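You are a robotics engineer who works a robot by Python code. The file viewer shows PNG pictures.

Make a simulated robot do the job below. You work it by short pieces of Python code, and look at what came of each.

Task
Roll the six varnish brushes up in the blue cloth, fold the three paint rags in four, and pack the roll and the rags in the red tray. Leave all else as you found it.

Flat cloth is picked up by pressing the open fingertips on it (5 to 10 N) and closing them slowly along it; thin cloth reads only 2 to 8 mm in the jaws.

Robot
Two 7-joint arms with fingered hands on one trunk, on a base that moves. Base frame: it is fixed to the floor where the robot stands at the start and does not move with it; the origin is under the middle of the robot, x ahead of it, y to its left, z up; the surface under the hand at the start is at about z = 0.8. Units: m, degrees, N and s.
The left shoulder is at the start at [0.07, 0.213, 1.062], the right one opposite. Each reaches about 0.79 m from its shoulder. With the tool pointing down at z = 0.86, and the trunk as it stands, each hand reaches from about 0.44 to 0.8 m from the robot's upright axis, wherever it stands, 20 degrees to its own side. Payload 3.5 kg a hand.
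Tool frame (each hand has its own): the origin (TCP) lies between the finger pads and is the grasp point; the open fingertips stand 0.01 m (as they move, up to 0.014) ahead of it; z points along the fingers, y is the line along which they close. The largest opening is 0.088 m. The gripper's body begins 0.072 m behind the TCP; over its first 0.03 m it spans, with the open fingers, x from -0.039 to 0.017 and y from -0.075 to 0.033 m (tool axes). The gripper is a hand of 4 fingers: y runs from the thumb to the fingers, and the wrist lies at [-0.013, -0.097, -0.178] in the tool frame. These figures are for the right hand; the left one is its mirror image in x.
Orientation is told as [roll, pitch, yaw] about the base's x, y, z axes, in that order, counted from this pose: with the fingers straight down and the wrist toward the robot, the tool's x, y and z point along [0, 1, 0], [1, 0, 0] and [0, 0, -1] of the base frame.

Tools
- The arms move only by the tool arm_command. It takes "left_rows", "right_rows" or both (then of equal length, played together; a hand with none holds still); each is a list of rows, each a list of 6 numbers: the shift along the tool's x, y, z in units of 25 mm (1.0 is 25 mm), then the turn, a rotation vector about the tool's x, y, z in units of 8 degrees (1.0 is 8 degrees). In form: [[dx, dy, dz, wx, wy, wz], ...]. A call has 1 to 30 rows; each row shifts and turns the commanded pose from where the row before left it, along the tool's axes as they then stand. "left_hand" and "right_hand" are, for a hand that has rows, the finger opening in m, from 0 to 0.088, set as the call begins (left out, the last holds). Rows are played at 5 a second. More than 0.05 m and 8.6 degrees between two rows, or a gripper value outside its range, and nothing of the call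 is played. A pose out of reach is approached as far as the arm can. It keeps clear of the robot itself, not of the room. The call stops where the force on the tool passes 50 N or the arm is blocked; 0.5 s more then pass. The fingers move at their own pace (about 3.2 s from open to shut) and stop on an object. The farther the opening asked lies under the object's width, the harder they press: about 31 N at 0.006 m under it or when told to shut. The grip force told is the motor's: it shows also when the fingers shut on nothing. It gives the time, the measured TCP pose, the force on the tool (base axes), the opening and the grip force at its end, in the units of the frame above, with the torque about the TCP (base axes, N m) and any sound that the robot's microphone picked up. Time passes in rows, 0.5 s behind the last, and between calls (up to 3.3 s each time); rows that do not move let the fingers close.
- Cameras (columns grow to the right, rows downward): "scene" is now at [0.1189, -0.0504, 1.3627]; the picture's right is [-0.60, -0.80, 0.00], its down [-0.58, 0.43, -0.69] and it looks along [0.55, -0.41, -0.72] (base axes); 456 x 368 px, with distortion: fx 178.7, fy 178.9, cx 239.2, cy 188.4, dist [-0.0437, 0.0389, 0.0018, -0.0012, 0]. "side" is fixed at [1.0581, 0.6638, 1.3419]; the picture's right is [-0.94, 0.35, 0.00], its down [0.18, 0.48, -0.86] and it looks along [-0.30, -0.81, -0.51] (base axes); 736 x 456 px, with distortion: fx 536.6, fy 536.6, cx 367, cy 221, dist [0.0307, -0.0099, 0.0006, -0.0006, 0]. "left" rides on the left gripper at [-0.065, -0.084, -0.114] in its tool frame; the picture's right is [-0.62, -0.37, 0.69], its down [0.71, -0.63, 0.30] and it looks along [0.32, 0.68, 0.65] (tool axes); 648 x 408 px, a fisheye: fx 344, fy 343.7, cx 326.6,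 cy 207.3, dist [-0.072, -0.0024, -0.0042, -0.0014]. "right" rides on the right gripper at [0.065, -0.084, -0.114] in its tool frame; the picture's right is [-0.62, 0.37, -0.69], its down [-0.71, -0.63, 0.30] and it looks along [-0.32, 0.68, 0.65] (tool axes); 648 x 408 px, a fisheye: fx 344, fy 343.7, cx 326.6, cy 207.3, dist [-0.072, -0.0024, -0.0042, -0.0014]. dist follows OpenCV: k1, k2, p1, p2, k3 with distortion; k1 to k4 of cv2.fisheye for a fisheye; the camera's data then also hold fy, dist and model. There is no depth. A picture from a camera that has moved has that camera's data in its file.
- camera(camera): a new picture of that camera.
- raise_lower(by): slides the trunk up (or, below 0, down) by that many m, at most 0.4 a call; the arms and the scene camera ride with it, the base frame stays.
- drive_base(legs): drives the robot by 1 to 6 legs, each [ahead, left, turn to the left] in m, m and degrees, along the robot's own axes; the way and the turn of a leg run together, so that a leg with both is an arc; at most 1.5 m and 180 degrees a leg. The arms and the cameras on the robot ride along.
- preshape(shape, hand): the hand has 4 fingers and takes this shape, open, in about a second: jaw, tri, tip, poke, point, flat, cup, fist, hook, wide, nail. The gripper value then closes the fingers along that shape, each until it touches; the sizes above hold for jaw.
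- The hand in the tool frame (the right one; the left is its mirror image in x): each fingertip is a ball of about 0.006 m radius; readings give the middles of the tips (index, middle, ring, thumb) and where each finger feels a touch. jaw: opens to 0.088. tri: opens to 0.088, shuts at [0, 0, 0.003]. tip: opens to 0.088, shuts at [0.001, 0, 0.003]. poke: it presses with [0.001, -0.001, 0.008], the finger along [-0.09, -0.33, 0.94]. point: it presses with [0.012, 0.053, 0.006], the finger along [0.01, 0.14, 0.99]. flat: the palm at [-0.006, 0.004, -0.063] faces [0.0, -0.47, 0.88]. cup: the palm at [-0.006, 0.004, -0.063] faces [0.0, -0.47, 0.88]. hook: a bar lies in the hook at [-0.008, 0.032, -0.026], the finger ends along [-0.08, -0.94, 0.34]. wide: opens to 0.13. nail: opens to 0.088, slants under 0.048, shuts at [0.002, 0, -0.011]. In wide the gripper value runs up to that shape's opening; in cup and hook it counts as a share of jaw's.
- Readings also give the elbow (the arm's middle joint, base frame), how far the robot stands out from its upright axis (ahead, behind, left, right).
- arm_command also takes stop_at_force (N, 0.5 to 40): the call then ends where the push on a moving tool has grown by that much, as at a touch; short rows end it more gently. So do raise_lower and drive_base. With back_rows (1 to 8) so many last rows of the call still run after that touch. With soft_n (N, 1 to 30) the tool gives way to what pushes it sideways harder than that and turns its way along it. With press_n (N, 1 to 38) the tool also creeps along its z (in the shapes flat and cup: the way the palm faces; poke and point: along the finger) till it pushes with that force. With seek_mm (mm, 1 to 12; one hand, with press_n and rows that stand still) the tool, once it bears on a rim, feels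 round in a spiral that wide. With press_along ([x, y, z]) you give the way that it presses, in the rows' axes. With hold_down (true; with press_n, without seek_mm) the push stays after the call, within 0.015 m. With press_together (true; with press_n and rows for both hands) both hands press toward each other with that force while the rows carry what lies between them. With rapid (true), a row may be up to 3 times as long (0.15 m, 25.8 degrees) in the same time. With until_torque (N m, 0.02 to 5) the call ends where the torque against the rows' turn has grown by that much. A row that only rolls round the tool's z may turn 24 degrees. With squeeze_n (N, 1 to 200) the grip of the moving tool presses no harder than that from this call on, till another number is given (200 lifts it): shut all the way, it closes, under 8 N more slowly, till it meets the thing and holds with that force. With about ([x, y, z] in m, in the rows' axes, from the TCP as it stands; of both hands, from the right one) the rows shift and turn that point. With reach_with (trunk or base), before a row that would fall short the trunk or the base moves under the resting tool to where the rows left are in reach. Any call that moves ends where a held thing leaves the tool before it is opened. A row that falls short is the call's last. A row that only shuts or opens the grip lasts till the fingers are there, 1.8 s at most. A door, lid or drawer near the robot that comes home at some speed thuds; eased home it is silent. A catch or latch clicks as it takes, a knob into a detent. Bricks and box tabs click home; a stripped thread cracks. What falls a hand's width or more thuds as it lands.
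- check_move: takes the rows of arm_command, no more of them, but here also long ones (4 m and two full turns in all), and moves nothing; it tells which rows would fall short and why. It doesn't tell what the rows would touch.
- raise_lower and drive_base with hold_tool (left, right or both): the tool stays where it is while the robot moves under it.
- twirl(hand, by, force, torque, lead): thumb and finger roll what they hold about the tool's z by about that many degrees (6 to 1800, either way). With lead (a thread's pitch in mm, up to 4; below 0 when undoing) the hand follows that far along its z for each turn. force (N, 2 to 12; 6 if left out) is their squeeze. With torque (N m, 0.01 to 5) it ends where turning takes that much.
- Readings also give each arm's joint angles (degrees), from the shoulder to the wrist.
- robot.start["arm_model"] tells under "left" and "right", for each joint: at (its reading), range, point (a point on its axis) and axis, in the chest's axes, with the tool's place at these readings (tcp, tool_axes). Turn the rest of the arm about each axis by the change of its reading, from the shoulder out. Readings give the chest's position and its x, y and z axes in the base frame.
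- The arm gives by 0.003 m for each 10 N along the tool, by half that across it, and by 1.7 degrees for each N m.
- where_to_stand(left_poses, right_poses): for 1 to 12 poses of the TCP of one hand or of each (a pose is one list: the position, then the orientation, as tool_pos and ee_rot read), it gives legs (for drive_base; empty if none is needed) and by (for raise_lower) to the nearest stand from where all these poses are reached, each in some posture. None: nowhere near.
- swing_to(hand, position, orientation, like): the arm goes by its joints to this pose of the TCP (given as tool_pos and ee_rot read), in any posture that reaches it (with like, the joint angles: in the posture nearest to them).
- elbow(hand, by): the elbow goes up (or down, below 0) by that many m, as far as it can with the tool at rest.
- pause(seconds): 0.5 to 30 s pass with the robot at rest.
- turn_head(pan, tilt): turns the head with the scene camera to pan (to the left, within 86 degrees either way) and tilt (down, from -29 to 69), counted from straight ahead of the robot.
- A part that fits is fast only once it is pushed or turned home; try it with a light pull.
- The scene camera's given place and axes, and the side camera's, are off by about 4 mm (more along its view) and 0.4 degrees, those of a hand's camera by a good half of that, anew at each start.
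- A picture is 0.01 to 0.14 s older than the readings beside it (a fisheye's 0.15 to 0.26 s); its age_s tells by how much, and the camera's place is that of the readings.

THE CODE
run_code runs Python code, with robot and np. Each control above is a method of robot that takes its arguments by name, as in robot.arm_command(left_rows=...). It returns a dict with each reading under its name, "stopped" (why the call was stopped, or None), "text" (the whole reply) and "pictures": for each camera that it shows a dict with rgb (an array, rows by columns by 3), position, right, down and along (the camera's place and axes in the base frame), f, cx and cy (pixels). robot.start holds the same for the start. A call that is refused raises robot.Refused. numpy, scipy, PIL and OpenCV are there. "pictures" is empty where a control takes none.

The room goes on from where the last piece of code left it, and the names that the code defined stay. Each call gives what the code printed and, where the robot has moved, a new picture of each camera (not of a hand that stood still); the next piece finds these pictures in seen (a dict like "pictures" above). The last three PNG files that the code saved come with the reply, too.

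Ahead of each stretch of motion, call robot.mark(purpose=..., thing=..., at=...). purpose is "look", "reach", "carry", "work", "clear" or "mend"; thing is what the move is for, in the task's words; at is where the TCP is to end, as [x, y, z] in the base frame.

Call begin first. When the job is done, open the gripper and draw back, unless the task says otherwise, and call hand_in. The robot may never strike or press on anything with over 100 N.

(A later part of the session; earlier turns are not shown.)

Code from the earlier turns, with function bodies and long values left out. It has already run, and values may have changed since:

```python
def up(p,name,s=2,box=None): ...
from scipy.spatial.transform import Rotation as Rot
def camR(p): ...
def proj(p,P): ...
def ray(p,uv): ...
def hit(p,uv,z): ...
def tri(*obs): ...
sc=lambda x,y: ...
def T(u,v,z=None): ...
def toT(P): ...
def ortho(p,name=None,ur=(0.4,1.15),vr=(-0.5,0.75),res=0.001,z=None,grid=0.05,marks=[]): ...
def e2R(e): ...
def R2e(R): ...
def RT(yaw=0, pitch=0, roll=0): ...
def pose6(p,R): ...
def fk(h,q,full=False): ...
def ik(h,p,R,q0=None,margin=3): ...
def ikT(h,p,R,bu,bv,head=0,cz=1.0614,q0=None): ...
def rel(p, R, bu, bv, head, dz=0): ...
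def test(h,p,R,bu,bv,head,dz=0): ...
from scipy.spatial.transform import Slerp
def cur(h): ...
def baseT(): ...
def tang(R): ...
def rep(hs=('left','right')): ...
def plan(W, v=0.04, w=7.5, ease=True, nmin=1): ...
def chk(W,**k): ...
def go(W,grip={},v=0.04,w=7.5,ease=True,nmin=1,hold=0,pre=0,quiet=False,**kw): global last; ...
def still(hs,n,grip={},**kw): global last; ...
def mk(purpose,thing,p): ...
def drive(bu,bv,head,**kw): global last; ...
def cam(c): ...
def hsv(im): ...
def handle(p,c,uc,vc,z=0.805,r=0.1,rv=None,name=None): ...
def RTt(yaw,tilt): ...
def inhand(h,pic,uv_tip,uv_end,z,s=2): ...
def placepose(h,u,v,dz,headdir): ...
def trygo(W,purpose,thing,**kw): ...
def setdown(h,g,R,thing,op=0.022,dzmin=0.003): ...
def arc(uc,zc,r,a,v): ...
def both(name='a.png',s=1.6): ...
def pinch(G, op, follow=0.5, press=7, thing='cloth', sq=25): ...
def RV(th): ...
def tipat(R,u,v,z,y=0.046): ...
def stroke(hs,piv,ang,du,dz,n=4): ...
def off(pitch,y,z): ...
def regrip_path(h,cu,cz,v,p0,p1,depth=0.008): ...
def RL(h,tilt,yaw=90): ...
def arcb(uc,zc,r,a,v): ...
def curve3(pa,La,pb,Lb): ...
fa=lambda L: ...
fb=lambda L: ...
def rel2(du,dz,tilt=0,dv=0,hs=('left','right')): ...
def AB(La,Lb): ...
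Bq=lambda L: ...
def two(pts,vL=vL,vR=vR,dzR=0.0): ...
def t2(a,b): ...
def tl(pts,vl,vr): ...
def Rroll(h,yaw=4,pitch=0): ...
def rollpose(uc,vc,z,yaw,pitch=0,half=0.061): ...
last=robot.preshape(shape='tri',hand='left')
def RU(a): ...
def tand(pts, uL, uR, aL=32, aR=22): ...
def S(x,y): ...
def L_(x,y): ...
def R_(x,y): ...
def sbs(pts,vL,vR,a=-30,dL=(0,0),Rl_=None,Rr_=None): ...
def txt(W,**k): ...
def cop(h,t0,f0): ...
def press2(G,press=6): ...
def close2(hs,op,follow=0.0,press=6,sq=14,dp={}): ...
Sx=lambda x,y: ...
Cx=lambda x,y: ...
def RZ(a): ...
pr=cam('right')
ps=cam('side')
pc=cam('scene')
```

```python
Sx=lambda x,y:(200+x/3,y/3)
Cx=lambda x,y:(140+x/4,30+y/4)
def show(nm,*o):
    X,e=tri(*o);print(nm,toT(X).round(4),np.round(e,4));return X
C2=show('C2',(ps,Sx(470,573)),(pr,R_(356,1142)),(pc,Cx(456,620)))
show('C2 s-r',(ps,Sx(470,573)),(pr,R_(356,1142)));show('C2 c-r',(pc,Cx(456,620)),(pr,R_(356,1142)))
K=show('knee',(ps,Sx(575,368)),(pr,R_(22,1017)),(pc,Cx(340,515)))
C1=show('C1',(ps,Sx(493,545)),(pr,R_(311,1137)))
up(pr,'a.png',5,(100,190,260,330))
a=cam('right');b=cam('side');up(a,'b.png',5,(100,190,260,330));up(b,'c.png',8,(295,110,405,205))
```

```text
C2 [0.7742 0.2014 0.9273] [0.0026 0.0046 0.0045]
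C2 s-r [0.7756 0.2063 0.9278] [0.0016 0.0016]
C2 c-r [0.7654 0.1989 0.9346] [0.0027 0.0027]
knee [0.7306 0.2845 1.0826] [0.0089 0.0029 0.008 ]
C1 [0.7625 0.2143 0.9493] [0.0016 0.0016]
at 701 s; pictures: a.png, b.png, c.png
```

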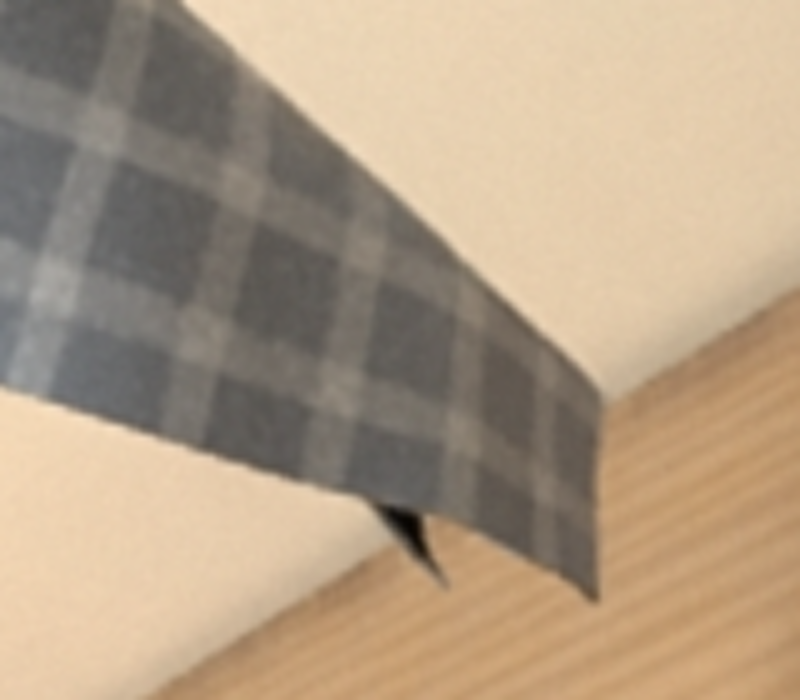

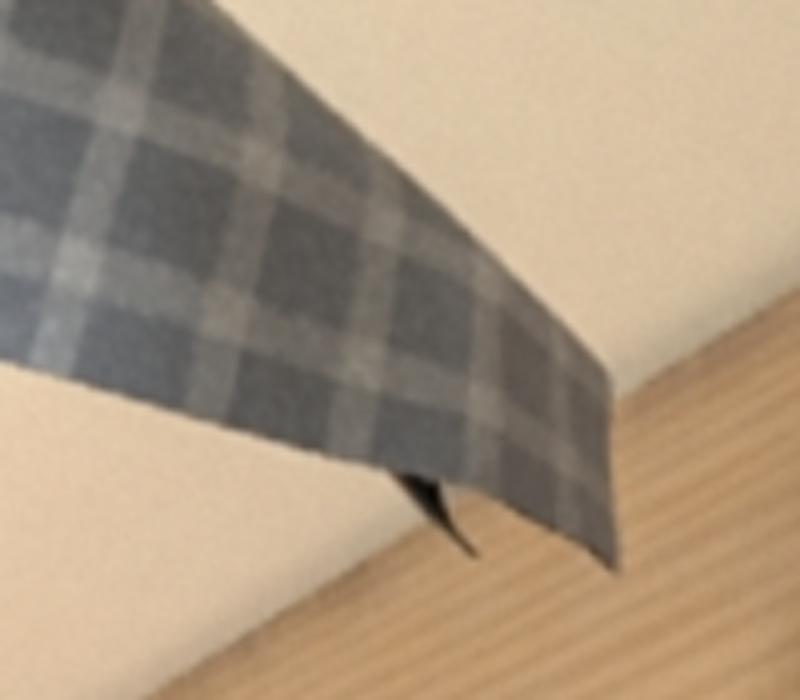

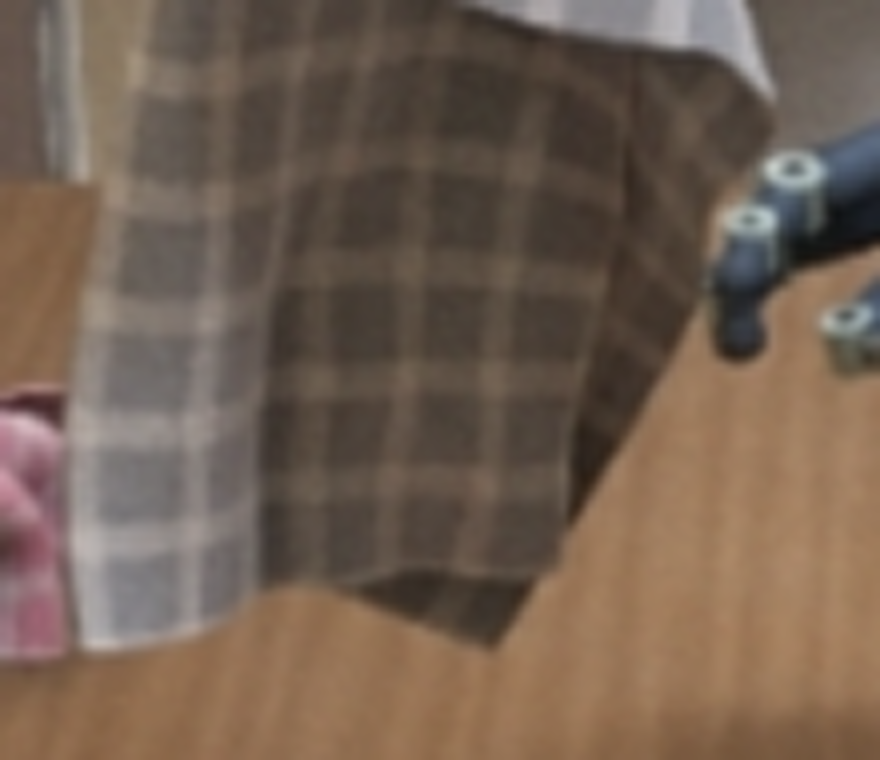

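```python
for az,rl in [(-50,88),(-45,86),(-40,85)]:
    Rg=RZ(az)@RU(rl)@RT(0);g=T(0.781,0.204,0.939)
    W={'right':[(g-Rg[:,2]*0.03,Rg)]}
    if 'every row' in txt({'right':[(g-Rg[:,2]*0.03,Rg),(g,Rg)]},v=0.02): break
print(az,rl)
ok=trygo(W,'reach','gray paint rag',v=0.016,grip={'right':0.036},hold=2)
pl=cam('left');pr=cam('right');ps=cam('side');pc=cam('scene');up(pr,'a.png',3,(150,120,450,400));up(ps,'b.png',6,(290,110,440,230));up(pc,'c.png',8,(215,130,315,230))
```

```text
-50 88
R t 702.7 uvz [0.7574 0.1857 0.9404] ypr [-49.8  -0.1  88.2] F [0.5, 1.7, -1.9] gap 0.0356 grip 0.1 q [19, 19, 105, 118, -77, 27, -99] {}
at 703 s; pictures: scene, right, side, a.png, b.png, c.png
```

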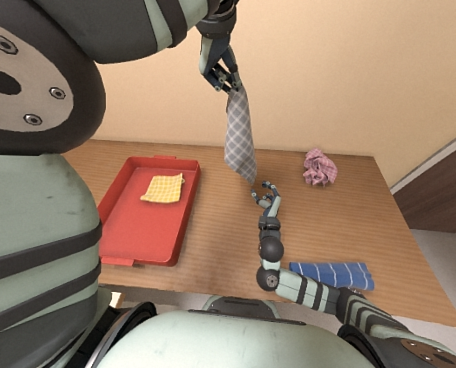

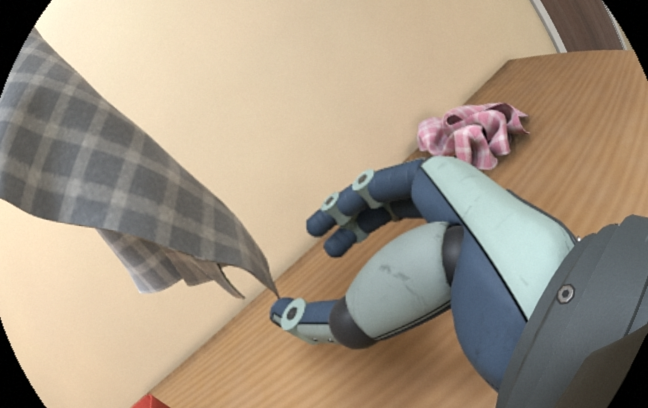

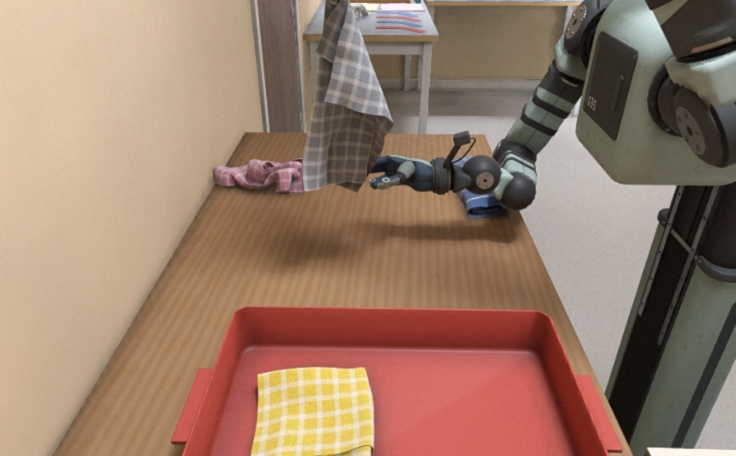

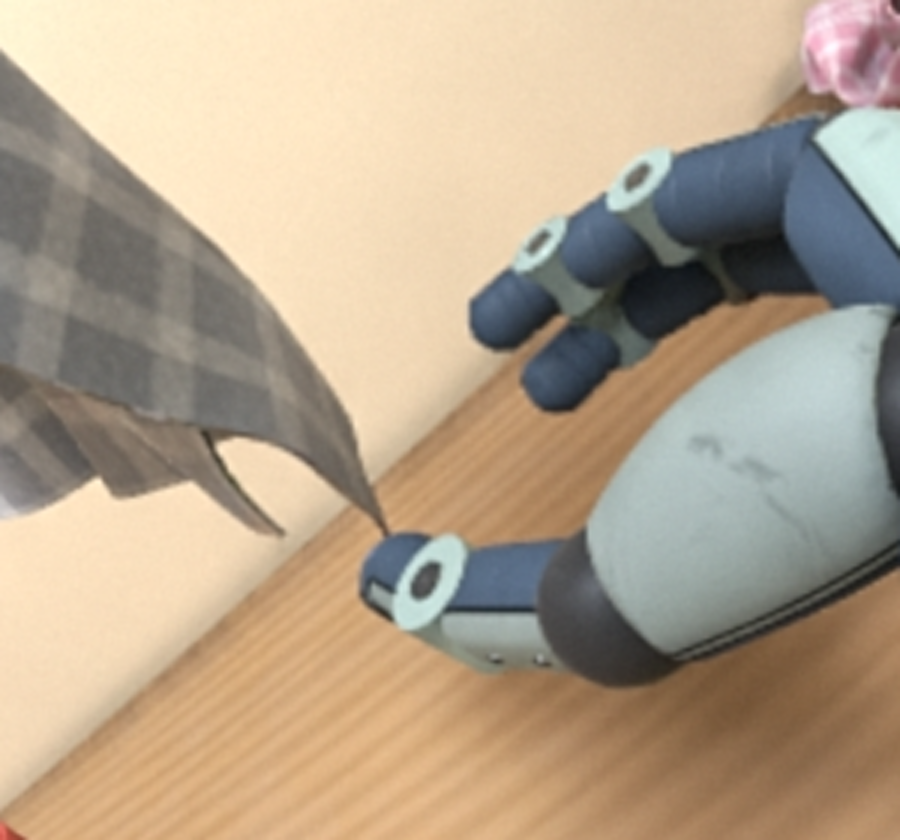

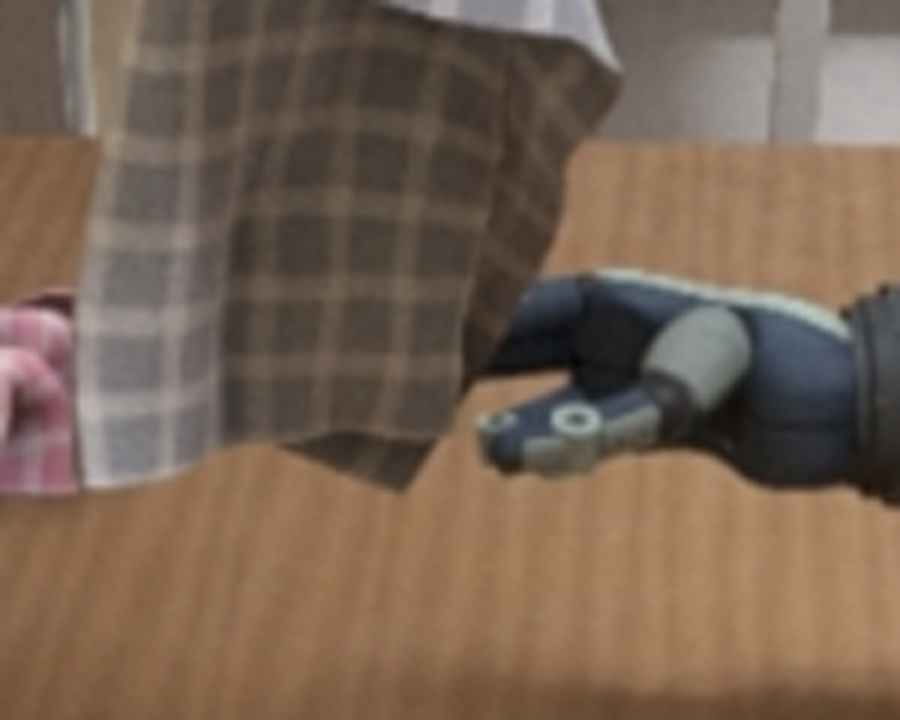

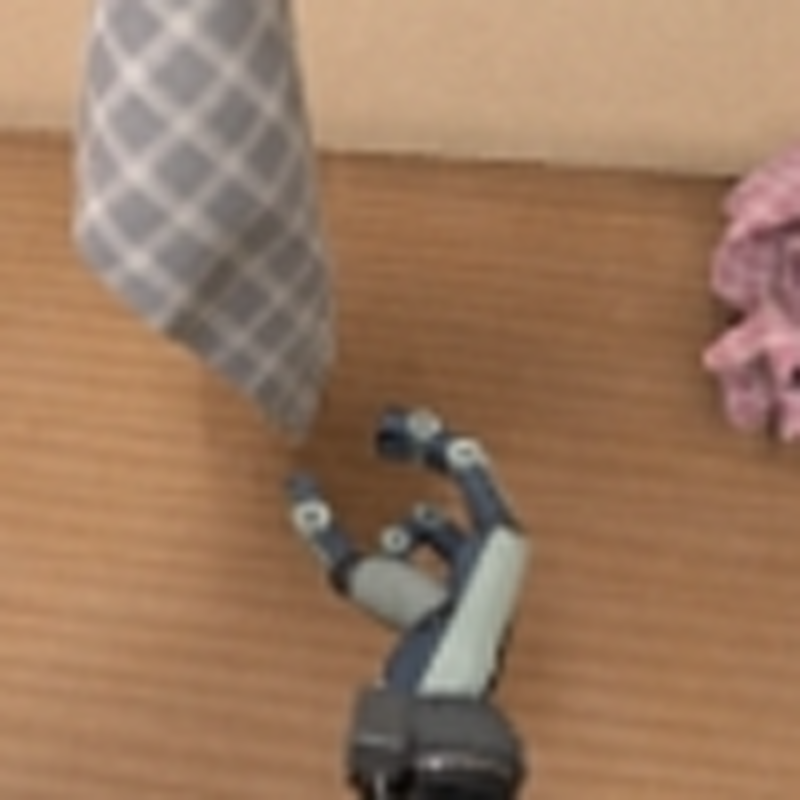

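```python
Sx=lambda x,y:(290+x/6,110+y/6);Rx=lambda x,y:(150+x/3,120+y/3);Cx=lambda x,y:(215+x/8,130+y/8)
C2=show('C2',(ps,Sx(403,492)),(pr,Rx(389,536)));show('C2c',(pc,Cx(303,448)),(pr,Rx(389,536)));show('C2sc',(pc,Cx(303,448)),(ps,Sx(403,492)))
C1=show('C1',(ps,Sx(455,437)),(pr,Rx(287,537)))
th=show('thumb',(ps,Sx(497,432)),(pr,Rx(398,567)))
p,R=cur('right');print('thumb told',toT(p+R@np.array(last['right_fingertips'][3])).round(4))
print('tool C2',(R.T@(C2-p)).round(4),'C1',(R.T@(C1-p)).round(4),'th',(R.T@(th-p)).round(4))
print(curve3(ps,[Sx(350,470),Sx(300,450)],pr,[Rx(389,536),Rx(370,490),Rx(355,440),Rx(330,385),Rx(290,335)]).round(4))
print(curve3(pr,[Rx(340,490),Rx(290,450),Rx(200,427),Rx(100,400)],ps,[Sx(403,492),Sx(440,440),Sx(480,380),Sx(540,280),Sx(570,160),Sx(620,75)]).round(4))
```

```text
C2 [0.7761 0.2088 0.9298] [0.0011 0.0011]
C2c [0.7583 0.2031 0.9405] [0.0017 0.0017]
C2sc [0.7744 0.2004 0.9228] [0.0021 0.0021]
C1 [0.7609 0.2167 0.9498] [0. 0.]
thumb [0.7483 0.2041 0.9427] [0.0026 0.0026]
thumb told [0.7437 0.2059 0.9404]
tool C2 [-0.0097 -0.0056  0.0295] C1 [ 0.0101 -0.0215  0.0224] th [ 0.0024 -0.0199  0.0048]
[[0.7904 0.2067 0.9343 0.    ]
 [0.8043 0.204  0.9387 0.0002]]
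[[0.7613 0.2053 0.9498 0.0001]
 [0.7545 0.2051 0.9619 0.0003]
 [0.7484 0.2104 0.9751 0.0001]
 [0.7426 0.216  0.9882 0.    ]]
at 703 s; pictures: none, as the robot has not moved
```

```python
g=T(0.777,0.206,0.9395)
ok=trygo({'right':[(g,Rg)]},'reach','gray paint rag',v=0.008)
still(['right'],9,grip={'right':0},squeeze_n=14)
print(last['right_fingertips'])
pl=cam('left');pr=cam('right');ps=cam('side');up(pr,'a.png',3,(150,120,450,400));up(ps,'b.png',6,(290,110,440,230))
```

```text
R t 703.9 uvz [0.7774 0.2069 0.9391] ypr [-50.3  -0.1  88.1] F [0.7, 1.4, -1.7] gap 0.0356 grip 0.1 q [16, 12, 112, 113, -69, 26, -100] {}
R t 708.0 uvz [0.7776 0.206  0.9397] ypr [-50.4  -0.2  88.1] F [0.9, 1.5, -1.6] gap 0.0 grip 14.1 q [16, 12, 112, 113, -69, 26, -100] {}
[[0.0086, -0.0008, 0.0031], [-0.0063, 0.0023, 0.0036], [-0.0213, -0.0043, -0.0555], [0.0002, -0.0068, 0.0029]]
at 709 s; pictures: scene, right, side, a.png, b.png
```

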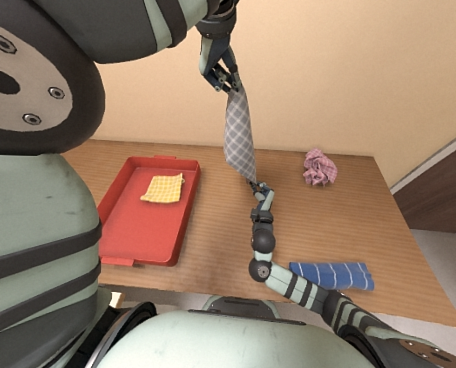

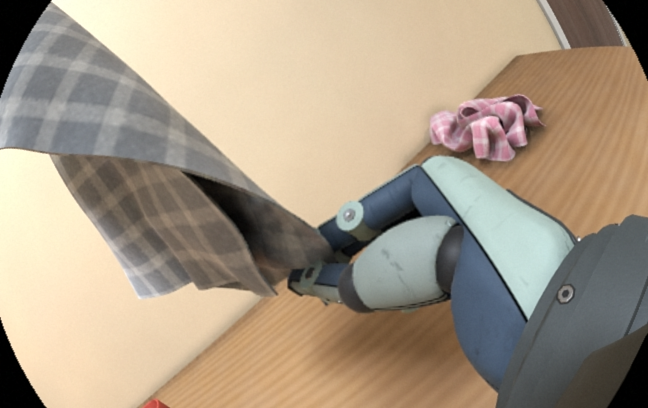

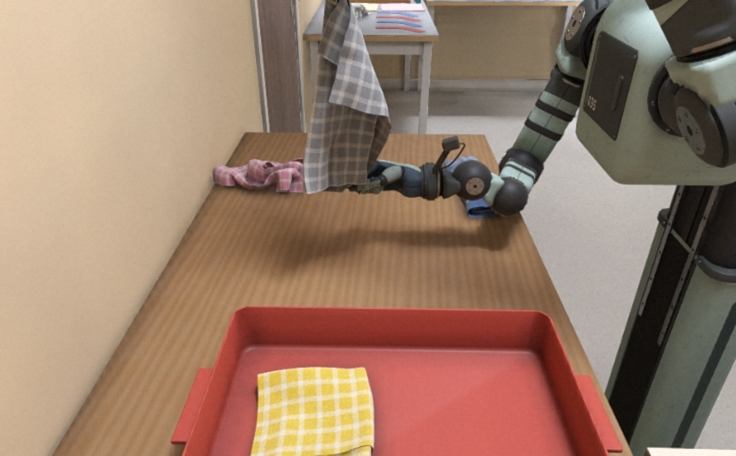

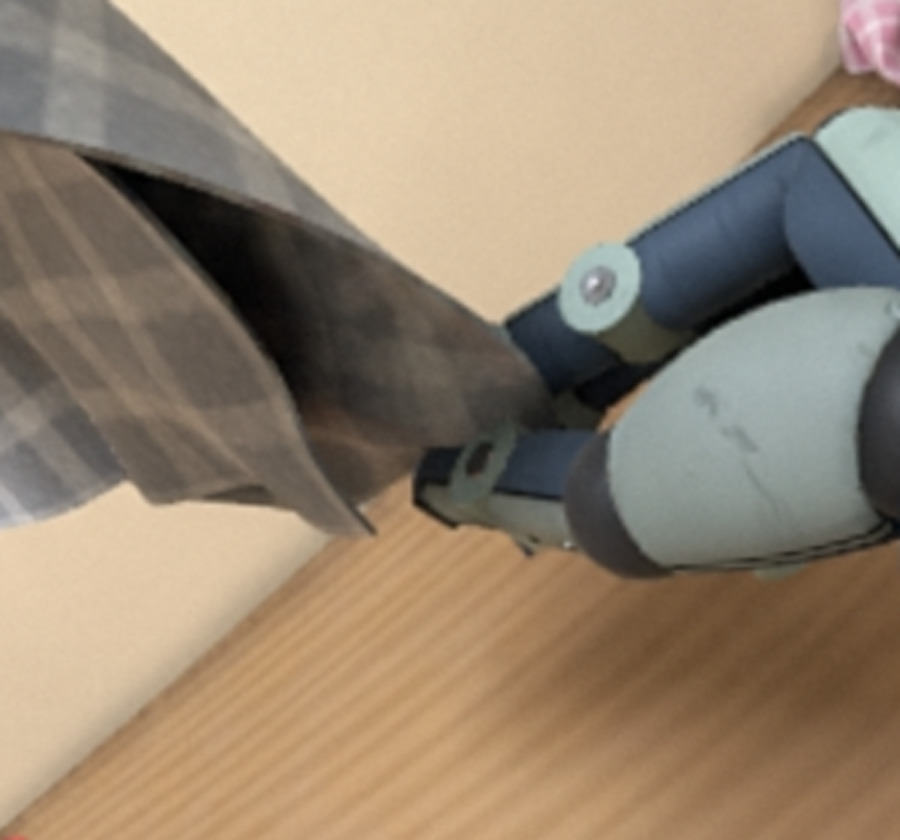

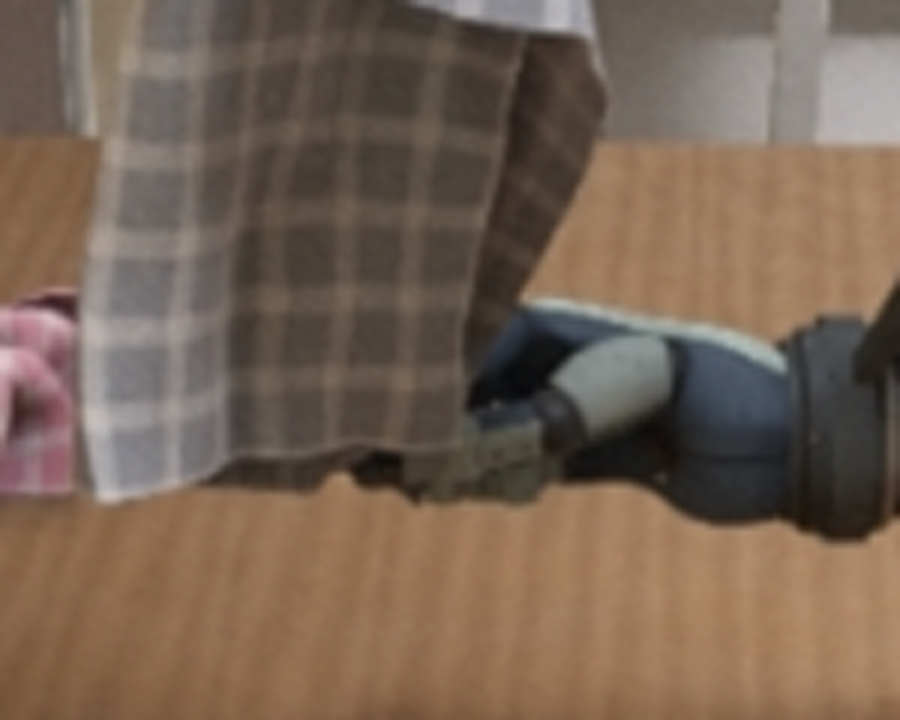

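```python
import inspect
rep()
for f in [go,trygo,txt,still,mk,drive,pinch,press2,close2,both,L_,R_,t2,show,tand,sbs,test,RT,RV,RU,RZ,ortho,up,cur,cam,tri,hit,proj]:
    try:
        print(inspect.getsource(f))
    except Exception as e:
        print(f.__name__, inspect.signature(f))
```

```text
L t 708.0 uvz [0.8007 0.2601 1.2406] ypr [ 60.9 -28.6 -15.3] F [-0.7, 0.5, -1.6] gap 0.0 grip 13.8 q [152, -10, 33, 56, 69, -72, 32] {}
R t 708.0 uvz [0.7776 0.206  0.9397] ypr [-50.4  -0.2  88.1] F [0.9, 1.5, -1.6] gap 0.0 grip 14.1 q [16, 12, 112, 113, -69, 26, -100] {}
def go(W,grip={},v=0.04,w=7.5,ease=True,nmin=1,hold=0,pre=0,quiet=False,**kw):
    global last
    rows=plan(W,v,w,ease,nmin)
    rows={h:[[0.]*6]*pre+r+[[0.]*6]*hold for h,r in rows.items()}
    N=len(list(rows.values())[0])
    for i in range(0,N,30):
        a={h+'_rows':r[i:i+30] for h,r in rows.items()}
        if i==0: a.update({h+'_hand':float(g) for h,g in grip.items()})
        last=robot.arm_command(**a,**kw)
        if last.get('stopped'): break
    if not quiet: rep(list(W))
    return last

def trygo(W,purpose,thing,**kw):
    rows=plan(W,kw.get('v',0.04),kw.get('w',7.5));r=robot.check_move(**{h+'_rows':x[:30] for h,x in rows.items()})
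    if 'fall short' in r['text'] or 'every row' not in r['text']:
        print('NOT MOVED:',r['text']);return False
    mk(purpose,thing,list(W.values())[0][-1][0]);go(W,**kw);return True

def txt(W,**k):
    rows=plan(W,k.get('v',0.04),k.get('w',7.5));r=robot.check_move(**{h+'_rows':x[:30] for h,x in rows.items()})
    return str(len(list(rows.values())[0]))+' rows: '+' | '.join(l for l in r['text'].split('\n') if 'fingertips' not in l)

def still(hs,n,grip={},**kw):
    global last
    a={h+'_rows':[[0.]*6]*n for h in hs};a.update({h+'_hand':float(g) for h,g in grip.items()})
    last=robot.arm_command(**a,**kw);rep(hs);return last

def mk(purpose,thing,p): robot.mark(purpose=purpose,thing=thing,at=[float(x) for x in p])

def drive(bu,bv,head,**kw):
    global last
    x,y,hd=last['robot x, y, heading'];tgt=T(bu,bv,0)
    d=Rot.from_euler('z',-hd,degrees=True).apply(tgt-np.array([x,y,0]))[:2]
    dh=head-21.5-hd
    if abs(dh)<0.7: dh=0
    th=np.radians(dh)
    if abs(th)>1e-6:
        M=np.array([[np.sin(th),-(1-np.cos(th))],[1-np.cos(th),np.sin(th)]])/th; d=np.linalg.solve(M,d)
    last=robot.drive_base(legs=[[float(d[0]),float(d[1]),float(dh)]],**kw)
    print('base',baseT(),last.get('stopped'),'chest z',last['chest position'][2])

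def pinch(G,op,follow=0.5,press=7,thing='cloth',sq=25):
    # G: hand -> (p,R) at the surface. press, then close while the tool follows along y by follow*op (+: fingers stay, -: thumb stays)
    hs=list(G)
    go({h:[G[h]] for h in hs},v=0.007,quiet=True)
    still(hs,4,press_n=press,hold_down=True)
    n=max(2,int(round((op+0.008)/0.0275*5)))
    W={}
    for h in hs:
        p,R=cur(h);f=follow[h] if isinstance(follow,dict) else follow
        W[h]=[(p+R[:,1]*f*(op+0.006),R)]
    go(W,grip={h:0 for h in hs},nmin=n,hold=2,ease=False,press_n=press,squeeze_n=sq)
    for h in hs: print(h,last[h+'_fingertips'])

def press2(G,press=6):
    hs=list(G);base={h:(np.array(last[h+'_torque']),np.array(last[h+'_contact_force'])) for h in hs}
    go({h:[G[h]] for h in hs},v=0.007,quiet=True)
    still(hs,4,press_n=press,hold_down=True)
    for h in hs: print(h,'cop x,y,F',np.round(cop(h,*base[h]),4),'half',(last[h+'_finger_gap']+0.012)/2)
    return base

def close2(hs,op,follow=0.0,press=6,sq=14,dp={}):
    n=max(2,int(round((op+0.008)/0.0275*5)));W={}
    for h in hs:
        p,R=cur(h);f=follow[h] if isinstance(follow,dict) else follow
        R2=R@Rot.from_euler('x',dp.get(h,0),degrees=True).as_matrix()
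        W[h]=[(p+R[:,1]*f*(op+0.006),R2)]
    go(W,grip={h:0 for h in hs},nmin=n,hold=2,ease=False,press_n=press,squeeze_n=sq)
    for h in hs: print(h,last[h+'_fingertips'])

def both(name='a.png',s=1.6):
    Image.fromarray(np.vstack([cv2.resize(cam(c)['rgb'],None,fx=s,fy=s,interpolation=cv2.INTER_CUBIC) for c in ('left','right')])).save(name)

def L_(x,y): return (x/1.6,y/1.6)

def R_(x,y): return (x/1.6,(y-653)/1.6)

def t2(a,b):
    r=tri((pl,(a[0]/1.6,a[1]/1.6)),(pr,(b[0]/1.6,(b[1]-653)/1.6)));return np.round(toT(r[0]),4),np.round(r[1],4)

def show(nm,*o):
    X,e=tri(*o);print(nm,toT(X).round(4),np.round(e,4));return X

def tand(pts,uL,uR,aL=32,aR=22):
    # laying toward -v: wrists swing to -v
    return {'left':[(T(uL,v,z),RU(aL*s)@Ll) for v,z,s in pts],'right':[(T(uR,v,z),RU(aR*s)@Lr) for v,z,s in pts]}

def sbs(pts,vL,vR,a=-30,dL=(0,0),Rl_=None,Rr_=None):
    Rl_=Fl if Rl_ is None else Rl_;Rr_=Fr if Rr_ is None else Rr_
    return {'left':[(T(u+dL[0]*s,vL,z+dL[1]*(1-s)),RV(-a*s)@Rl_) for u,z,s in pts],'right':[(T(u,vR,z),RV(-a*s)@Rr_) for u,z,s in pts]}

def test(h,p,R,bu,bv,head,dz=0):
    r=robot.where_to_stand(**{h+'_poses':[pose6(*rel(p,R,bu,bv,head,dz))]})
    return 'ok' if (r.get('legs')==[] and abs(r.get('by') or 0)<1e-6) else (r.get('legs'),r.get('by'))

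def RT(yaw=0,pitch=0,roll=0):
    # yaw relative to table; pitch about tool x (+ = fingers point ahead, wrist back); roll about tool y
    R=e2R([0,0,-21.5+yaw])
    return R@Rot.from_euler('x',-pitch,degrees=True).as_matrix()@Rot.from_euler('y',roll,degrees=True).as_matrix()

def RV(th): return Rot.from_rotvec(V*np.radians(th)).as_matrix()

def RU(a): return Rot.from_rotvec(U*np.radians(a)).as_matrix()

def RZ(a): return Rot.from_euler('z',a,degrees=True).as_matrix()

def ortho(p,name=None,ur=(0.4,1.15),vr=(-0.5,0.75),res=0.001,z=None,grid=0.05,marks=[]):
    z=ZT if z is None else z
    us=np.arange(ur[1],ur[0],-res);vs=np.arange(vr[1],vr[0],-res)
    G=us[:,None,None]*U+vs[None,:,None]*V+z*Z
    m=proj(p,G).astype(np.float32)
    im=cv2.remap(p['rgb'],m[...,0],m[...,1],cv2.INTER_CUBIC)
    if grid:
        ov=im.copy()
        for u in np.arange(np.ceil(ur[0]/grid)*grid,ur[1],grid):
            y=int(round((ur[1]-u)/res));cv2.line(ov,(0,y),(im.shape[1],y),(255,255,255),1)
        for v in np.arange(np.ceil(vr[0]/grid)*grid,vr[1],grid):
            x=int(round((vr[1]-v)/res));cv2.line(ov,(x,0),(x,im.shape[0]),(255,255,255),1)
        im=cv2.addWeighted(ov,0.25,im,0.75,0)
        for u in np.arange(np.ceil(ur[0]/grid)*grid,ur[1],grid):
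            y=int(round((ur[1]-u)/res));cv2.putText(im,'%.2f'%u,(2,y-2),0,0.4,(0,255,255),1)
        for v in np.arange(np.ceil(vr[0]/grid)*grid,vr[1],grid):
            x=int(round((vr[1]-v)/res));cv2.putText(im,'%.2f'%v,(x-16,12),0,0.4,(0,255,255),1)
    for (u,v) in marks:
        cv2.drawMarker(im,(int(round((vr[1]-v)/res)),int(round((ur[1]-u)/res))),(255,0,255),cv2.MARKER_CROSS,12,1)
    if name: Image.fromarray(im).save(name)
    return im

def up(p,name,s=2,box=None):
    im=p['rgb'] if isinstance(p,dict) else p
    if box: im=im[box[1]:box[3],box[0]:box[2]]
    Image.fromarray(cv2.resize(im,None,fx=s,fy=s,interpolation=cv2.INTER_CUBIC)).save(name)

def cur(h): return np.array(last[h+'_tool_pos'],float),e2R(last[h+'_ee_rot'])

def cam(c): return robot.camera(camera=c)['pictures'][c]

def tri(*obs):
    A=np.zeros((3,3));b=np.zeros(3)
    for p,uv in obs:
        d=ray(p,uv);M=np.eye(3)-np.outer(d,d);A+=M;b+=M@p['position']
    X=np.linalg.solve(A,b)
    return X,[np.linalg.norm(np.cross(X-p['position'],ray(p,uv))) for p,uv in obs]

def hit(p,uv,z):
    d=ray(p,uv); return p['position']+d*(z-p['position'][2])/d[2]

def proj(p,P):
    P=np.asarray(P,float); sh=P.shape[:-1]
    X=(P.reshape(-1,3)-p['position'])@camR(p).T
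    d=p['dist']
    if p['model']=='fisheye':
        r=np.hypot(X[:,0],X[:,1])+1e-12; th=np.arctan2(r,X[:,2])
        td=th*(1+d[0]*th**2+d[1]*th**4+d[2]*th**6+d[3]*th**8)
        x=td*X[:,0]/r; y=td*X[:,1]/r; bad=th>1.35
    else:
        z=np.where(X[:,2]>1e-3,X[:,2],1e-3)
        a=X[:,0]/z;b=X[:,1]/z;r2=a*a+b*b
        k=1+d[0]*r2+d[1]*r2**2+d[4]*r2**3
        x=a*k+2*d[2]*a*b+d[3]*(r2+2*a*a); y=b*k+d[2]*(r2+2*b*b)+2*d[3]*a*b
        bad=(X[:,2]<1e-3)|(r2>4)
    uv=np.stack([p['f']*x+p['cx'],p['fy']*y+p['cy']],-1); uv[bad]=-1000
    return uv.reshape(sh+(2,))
at 709 s; pictures: none, as the robot has not moved
```

```python
ps=cam('side');pc=cam('scene');pl=cam('left');pr=cam('right')
both()
up(ps,'b.png',2)
up(pc,'c.png',2.5)
for n in ['Ll','Lr','Fl','Fr','Rg']:
    R=eval(n); print(n,[np.round(toT(R[:,i]),2) for i in range(3)])
```

```text
Ll [array([1., 0., 0.]), array([ 0., -1.,  0.]), array([ 0.,  0., -1.])]
Lr [array([-1.,  0.,  0.]), array([0., 1., 0.]), array([ 0.,  0., -1.])]
Fl [array([ 0.16,  0.98, -0.12]), array([ 0.99, -0.16,  0.  ]), array([-0.02, -0.12, -0.99])]
Fr [array([-0.16,  0.98,  0.12]), array([0.99, 0.16, 0.  ]), array([-0.02,  0.12, -0.99])]
Rg [array([0.03, 0.02, 1.  ]), array([ 0.64, -0.77, -0.  ]), array([ 0.77,  0.64, -0.03])]
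at 709 s; pictures: a.png, b.png, c.png
```

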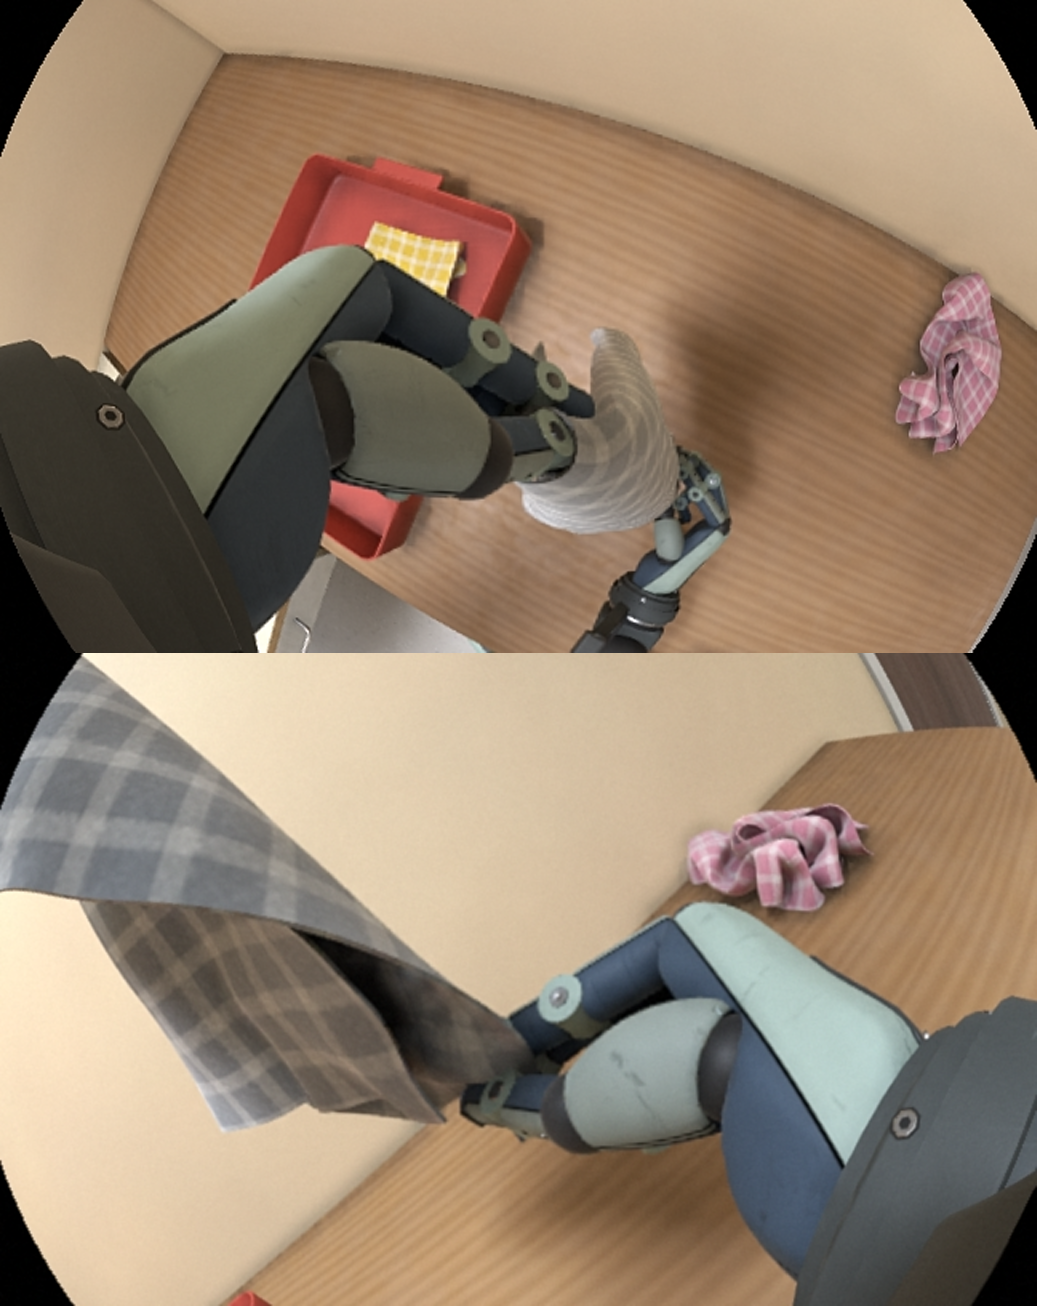

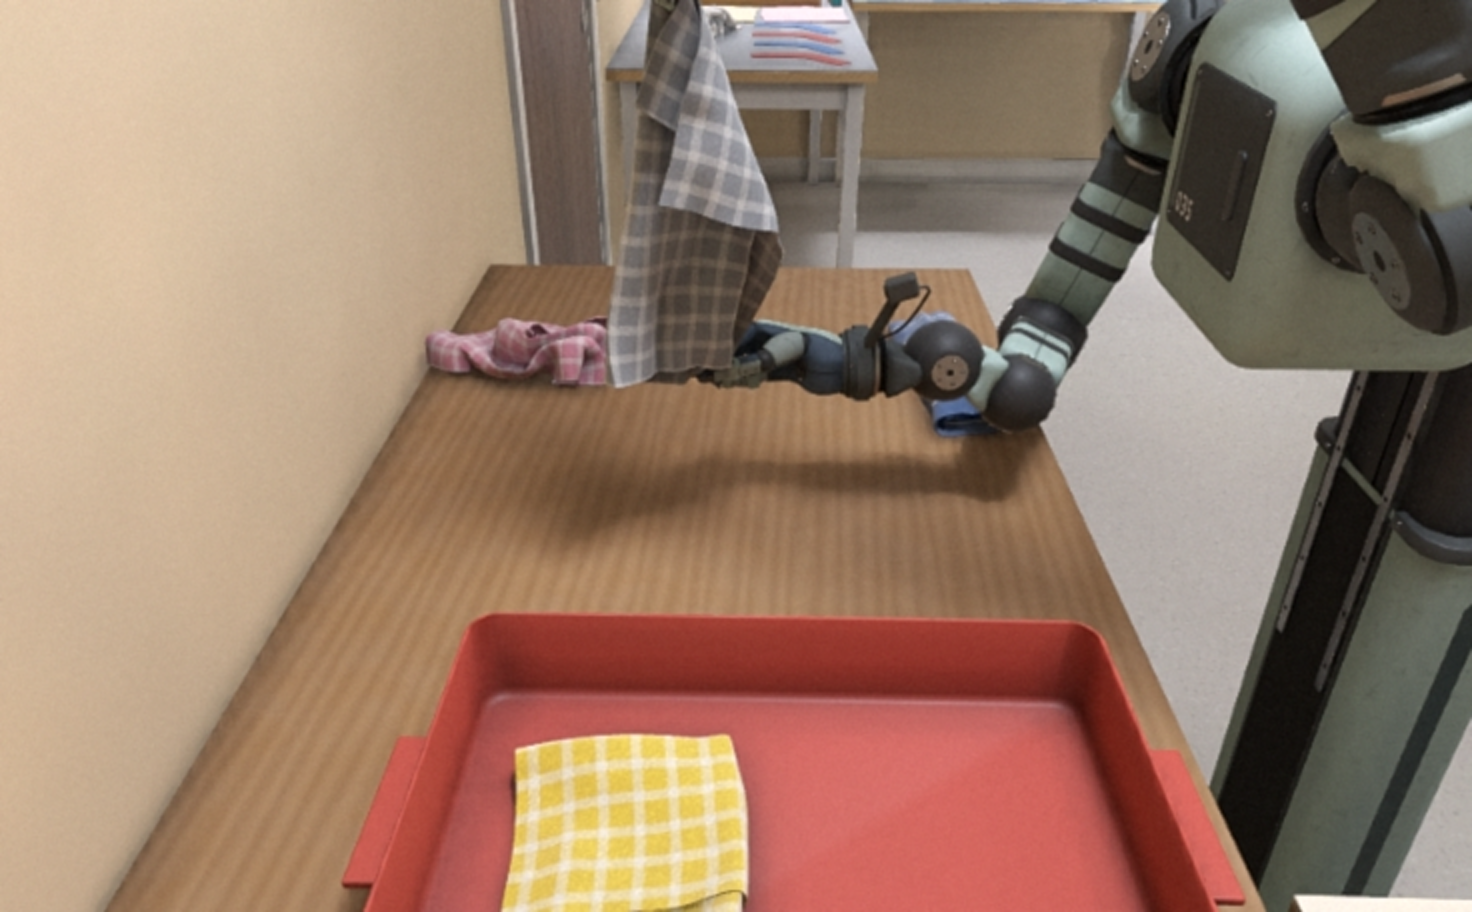

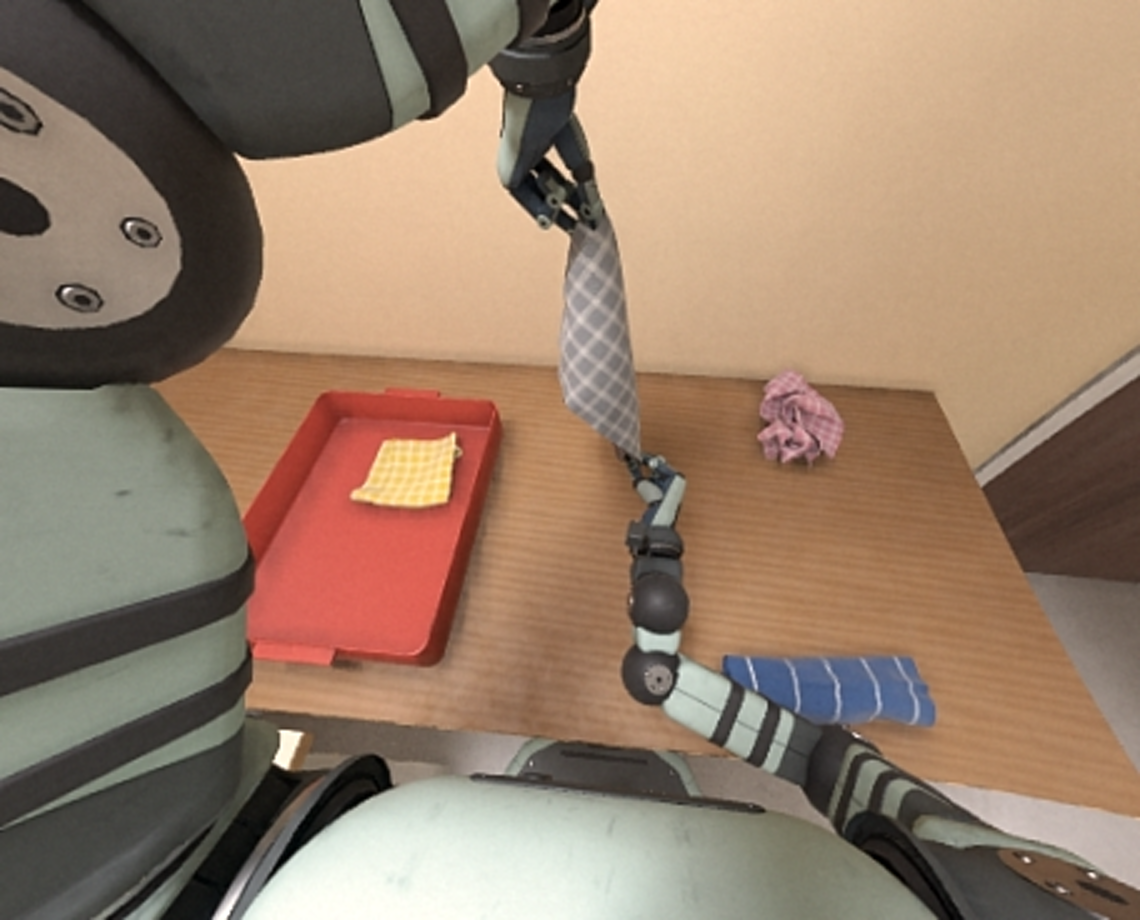

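```python
RgL=RZ(50)@RU(-88)@RT(0)
for nm,R2 in [('a',RT(-25,60)),('b',RU(20)@RT(-20,60)),('c',RT(0,60)),('d',RU(25)@RT(-35,50)),('e',RT(-40,65))]:
    Rm=Rot.from_matrix([Rg,R2]);Rm=Slerp([0,1],Rm)(0.5).as_matrix()
    Rl0=cur('left')[1];Rl2=RZ(50)@RU(-70)@RT(0);Rlm=Slerp([0,1],Rot.from_matrix([Rl0,Rl2]))(0.5).as_matrix()
    W={'right':[(T(0.765,0.11,1.05),Rm),(T(0.77,0.13,1.225),R2)],'left':[(T(0.79,0.32,1.18),Rlm),(T(0.76,0.32,1.04),Rl2)]}
    print(nm,txt(W))
    print(ikT('right',W['right'][-1][0],R2,0.275,0.211,0,1.148,np.array(last['right_joint angles'])))
```

```text
a 13 rows: left hand would fall short: row 13 (row 13: the arm would meet the robot's body; short by 0.009 m and 2.0 degrees; the last pose is in reach with the trunk moved by 0.05 m; with reach_with the robot looks for a place from which the rows are in reach) | right hand would fall short: row 6, 7, 8, 9, 10, 11, 12, 13 (row 6: joint 5, 7 at its end (1 is at the shoulder); short by 0.02 m and 7.0 degrees; the last pose is in reach with the trunk moved by -0.3 m; with reach_with the robot looks for a place from which the rows are in reach)
(array([  94.7391,   31.42  ,  102.1104,  129.6119,   -0.0098,  112.    ,
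       -103.8904]), np.float64(36.792264991435246))
b 11 rows: left hand would fall short: row 11 (row 11: the arm would meet the robot's body; short by 0.009 m and 1.0 degrees; the last pose is in reach with the trunk moved by 0.05 m; with reach_with the robot looks for a place from which the rows are in reach) | right hand would fall short: row 5, 6, 7, 8, 9, 10, 11 (row 5: joint 5, 7 at its end (1 is at the shoulder); short by 0.005 m and 1.0 degrees; another posture of the arm reaches the last pose; with reach_with the robot looks for a place from which the rows are in reach)
(array([ 84.136 ,  30.4102, 115.1818, 131.1961,  -0.0061, 112.    ,
       -93.8067]), np.float64(29.8551893962076))
c 13 rows: left hand would fall short: row 13 (row 13: the arm would meet the robot's body; short by 0.009 m and 2.0 degrees; the last pose is in reach with the trunk moved by 0.05 m; with reach_with the robot looks for a place from which the rows are in reach) | right hand would fall short: row 7, 8, 9, 10, 11, 12, 13 (row 7: joint 5, 7 at its end (1 is at the shoulder); short by 0.008 m and 2.0 degrees; another posture of the arm reaches the last pose; with reach_with the robot looks for a place from which the rows are in reach)
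(array([  84.2684,   37.9757,  111.899 ,  137.579 ,   -9.0375,   98.002 ,
       -115.9587]), np.float64(0.002221547364444334))
d 10 rows: left hand would fall short: row 10 (row 10: the arm would meet the robot's body; short by 0.009 m and 2.0 degrees; the last pose is in reach with the trunk moved by 0.05 m; with reach_with the robot looks for a place from which the rows are in reach) | right hand would fall short: row 4, 5, 6, 7, 8, 9, 10 (row 4: joint 5, 7 at its end (1 is at the shoulder); short by 0.008 m and 2.0 degrees; another posture of the arm reaches the last pose; with reach_with the robot looks for a place from which the rows are in reach)
(array([  73.2988,   23.5681,  130.768 ,  126.0099,   -0.0082,  112.    ,
       -100.7825]), np.float64(70.68199143540187))
e 14 rows: left hand would fall short: row 14 (row 14: the arm would meet the robot's body; short by 0.01 m and 2.0 degrees; the last pose is in reach with the trunk moved by 0.05 m; with reach_with the robot looks for a place from which the rows are in reach) | right hand would fall short: row 6, 7, 8, 9, 10, 11, 12, 13, 14 (row 6: joint 5, 7 at its end (1 is at the shoulder); short by 0.02 m and 7.0 degrees; the last pose is in reach with the trunk moved by -0.3 m; with reach_with the robot looks for a place from which the rows are in reach)
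(array([ 102.7725,   31.1996,   91.744 ,  125.6789,   -0.0105,  112.    ,
       -100.0333]), np.float64(74.12228468220844))
at 709 s; pictures: scene, side
```

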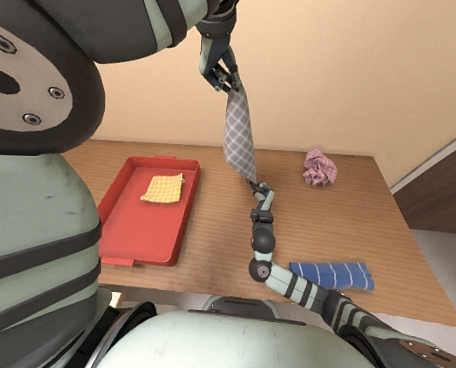

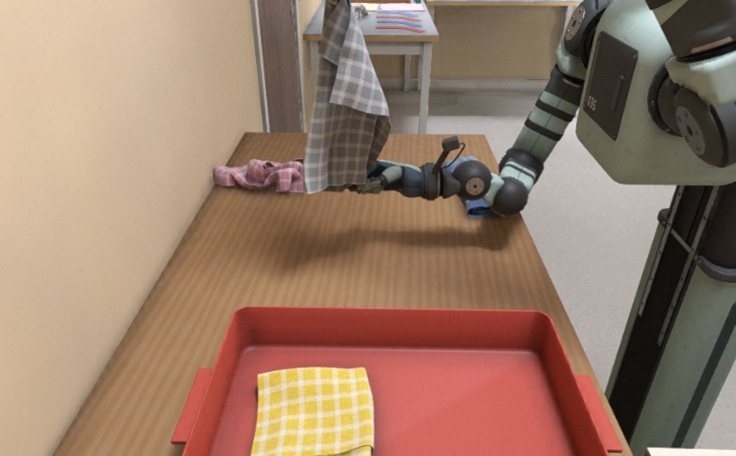

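```python
import itertools,re
def chk(W,**k):
    rows=plan(W,k.get('v',0.04),k.get('w',7.5));r=robot.check_move(**{h+'_rows':x[:30] for h,x in rows.items()})
    t=r['text']
    return ('fall short' not in t and 'every row' in t), ' | '.join(l[:150] for l in t.split('\n') if 'fall short' in l)
def sl(Ra,Rb,s): return Slerp([0,1],Rot.from_matrix([Ra,Rb]))(s).as_matrix()
for a,yaw,p in itertools.product([0,25,50],[-15,5,25],[50,70,90]):
    R2=RZ(yaw)@RU(a)@RT(0,p)
    W={'right':[(T(0.80,0.10,1.06),sl(Rg,R2,0.5)),(T(0.82,0.12,1.225),R2)]}
    ok,t=chk(W);print(a,yaw,p,ok,t[27:130])
```

```text
0 -15 50 False : row 6, 7, 8, 9, 10, 11, 12, 13 (row 6: joint 5, 7 at its end (1 is at the shoulder); short by 0.008 m
0 -15 70 False : row 7, 8, 9, 10, 11, 12, 13 (row 7: joint 5, 7 at its end (1 is at the shoulder); short by 0.015 m an
0 -15 90 False : row 9, 10, 11, 12, 13, 14 (row 9: joint 5, 7 at its end (1 is at the shoulder); short by 0.024 m and 
0 5 50 False : row 9 (row 9: joint 5, 7 at its end (1 is at the shoulder); short by 0.01 m and 3.0 degrees; another 
0 5 70 False : row 10, 11 (row 10: joint 5, 7 at its end (1 is at the shoulder); short by 0.01 m and 3.0 degrees; an
0 5 90 False : row 14 (row 14: joint 5, 7 at its end (1 is at the shoulder); short by 0.021 m and 5.0 degrees; anoth
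0 25 50 True 
0 25 70 True 
0 25 90 True 
25 -15 50 False : row 5, 6, 7, 8, 9 (row 5: joint 5, 7 at its end (1 is at the shoulder); short by 0.017 m and 4.0 degr
25 -15 70 False : row 6, 7, 8, 9, 10 (row 6: joint 5, 7 at its end (1 is at the shoulder); short by 0.016 m and 4.0 deg
25 -15 90 False : row 8, 9, 10, 11, 12 (row 8: joint 5, 7 at its end (1 is at the shoulder); short by 0.008 m and 2.0 d
25 5 50 True 
25 5 70 False : row 8, 9, 10 (row 8: joint 5, 7 at its end (1 is at the shoulder); short by 0.013 m and 2.0 degrees; 
25 5 90 False : row 9, 10 (row 9: joint 5, 7 at its end (1 is at the shoulder); short by 0.007 m and 1.0 degrees; ano
25 25 50 True 
25 25 70 True 
25 25 90 True 
50 -15 50 False : row 6, 7, 8, 9 (row 6: joint 5, 7 at its end (1 is at the shoulder); short by 0.027 m and 4.0 degrees
50 -15 70 False : row 6, 7, 8, 9 (row 6: joint 5, 7 at its end (1 is at the shoulder); short by 0.009 m and 1.0 degrees
50 -15 90 False : row 7, 8, 9, 10 (row 7: the arm would meet the robot's body; short by 0.033 m and 7.0 degrees; no cle
50 5 50 True 
50 5 70 False : row 8, 9 (row 8: joint 5, 7 at its end (1 is at the shoulder); short by 0.033 m and 4.0 degrees; anot
50 5 90 False : row 9 (row 9: joint 5, 7 at its end (1 is at the shoulder); short by 0.022 m and 3.0 degrees; the las
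50 25 50 True 
50 25 70 True 
50 25 90 True
at 709 s; pictures: scene, side
```

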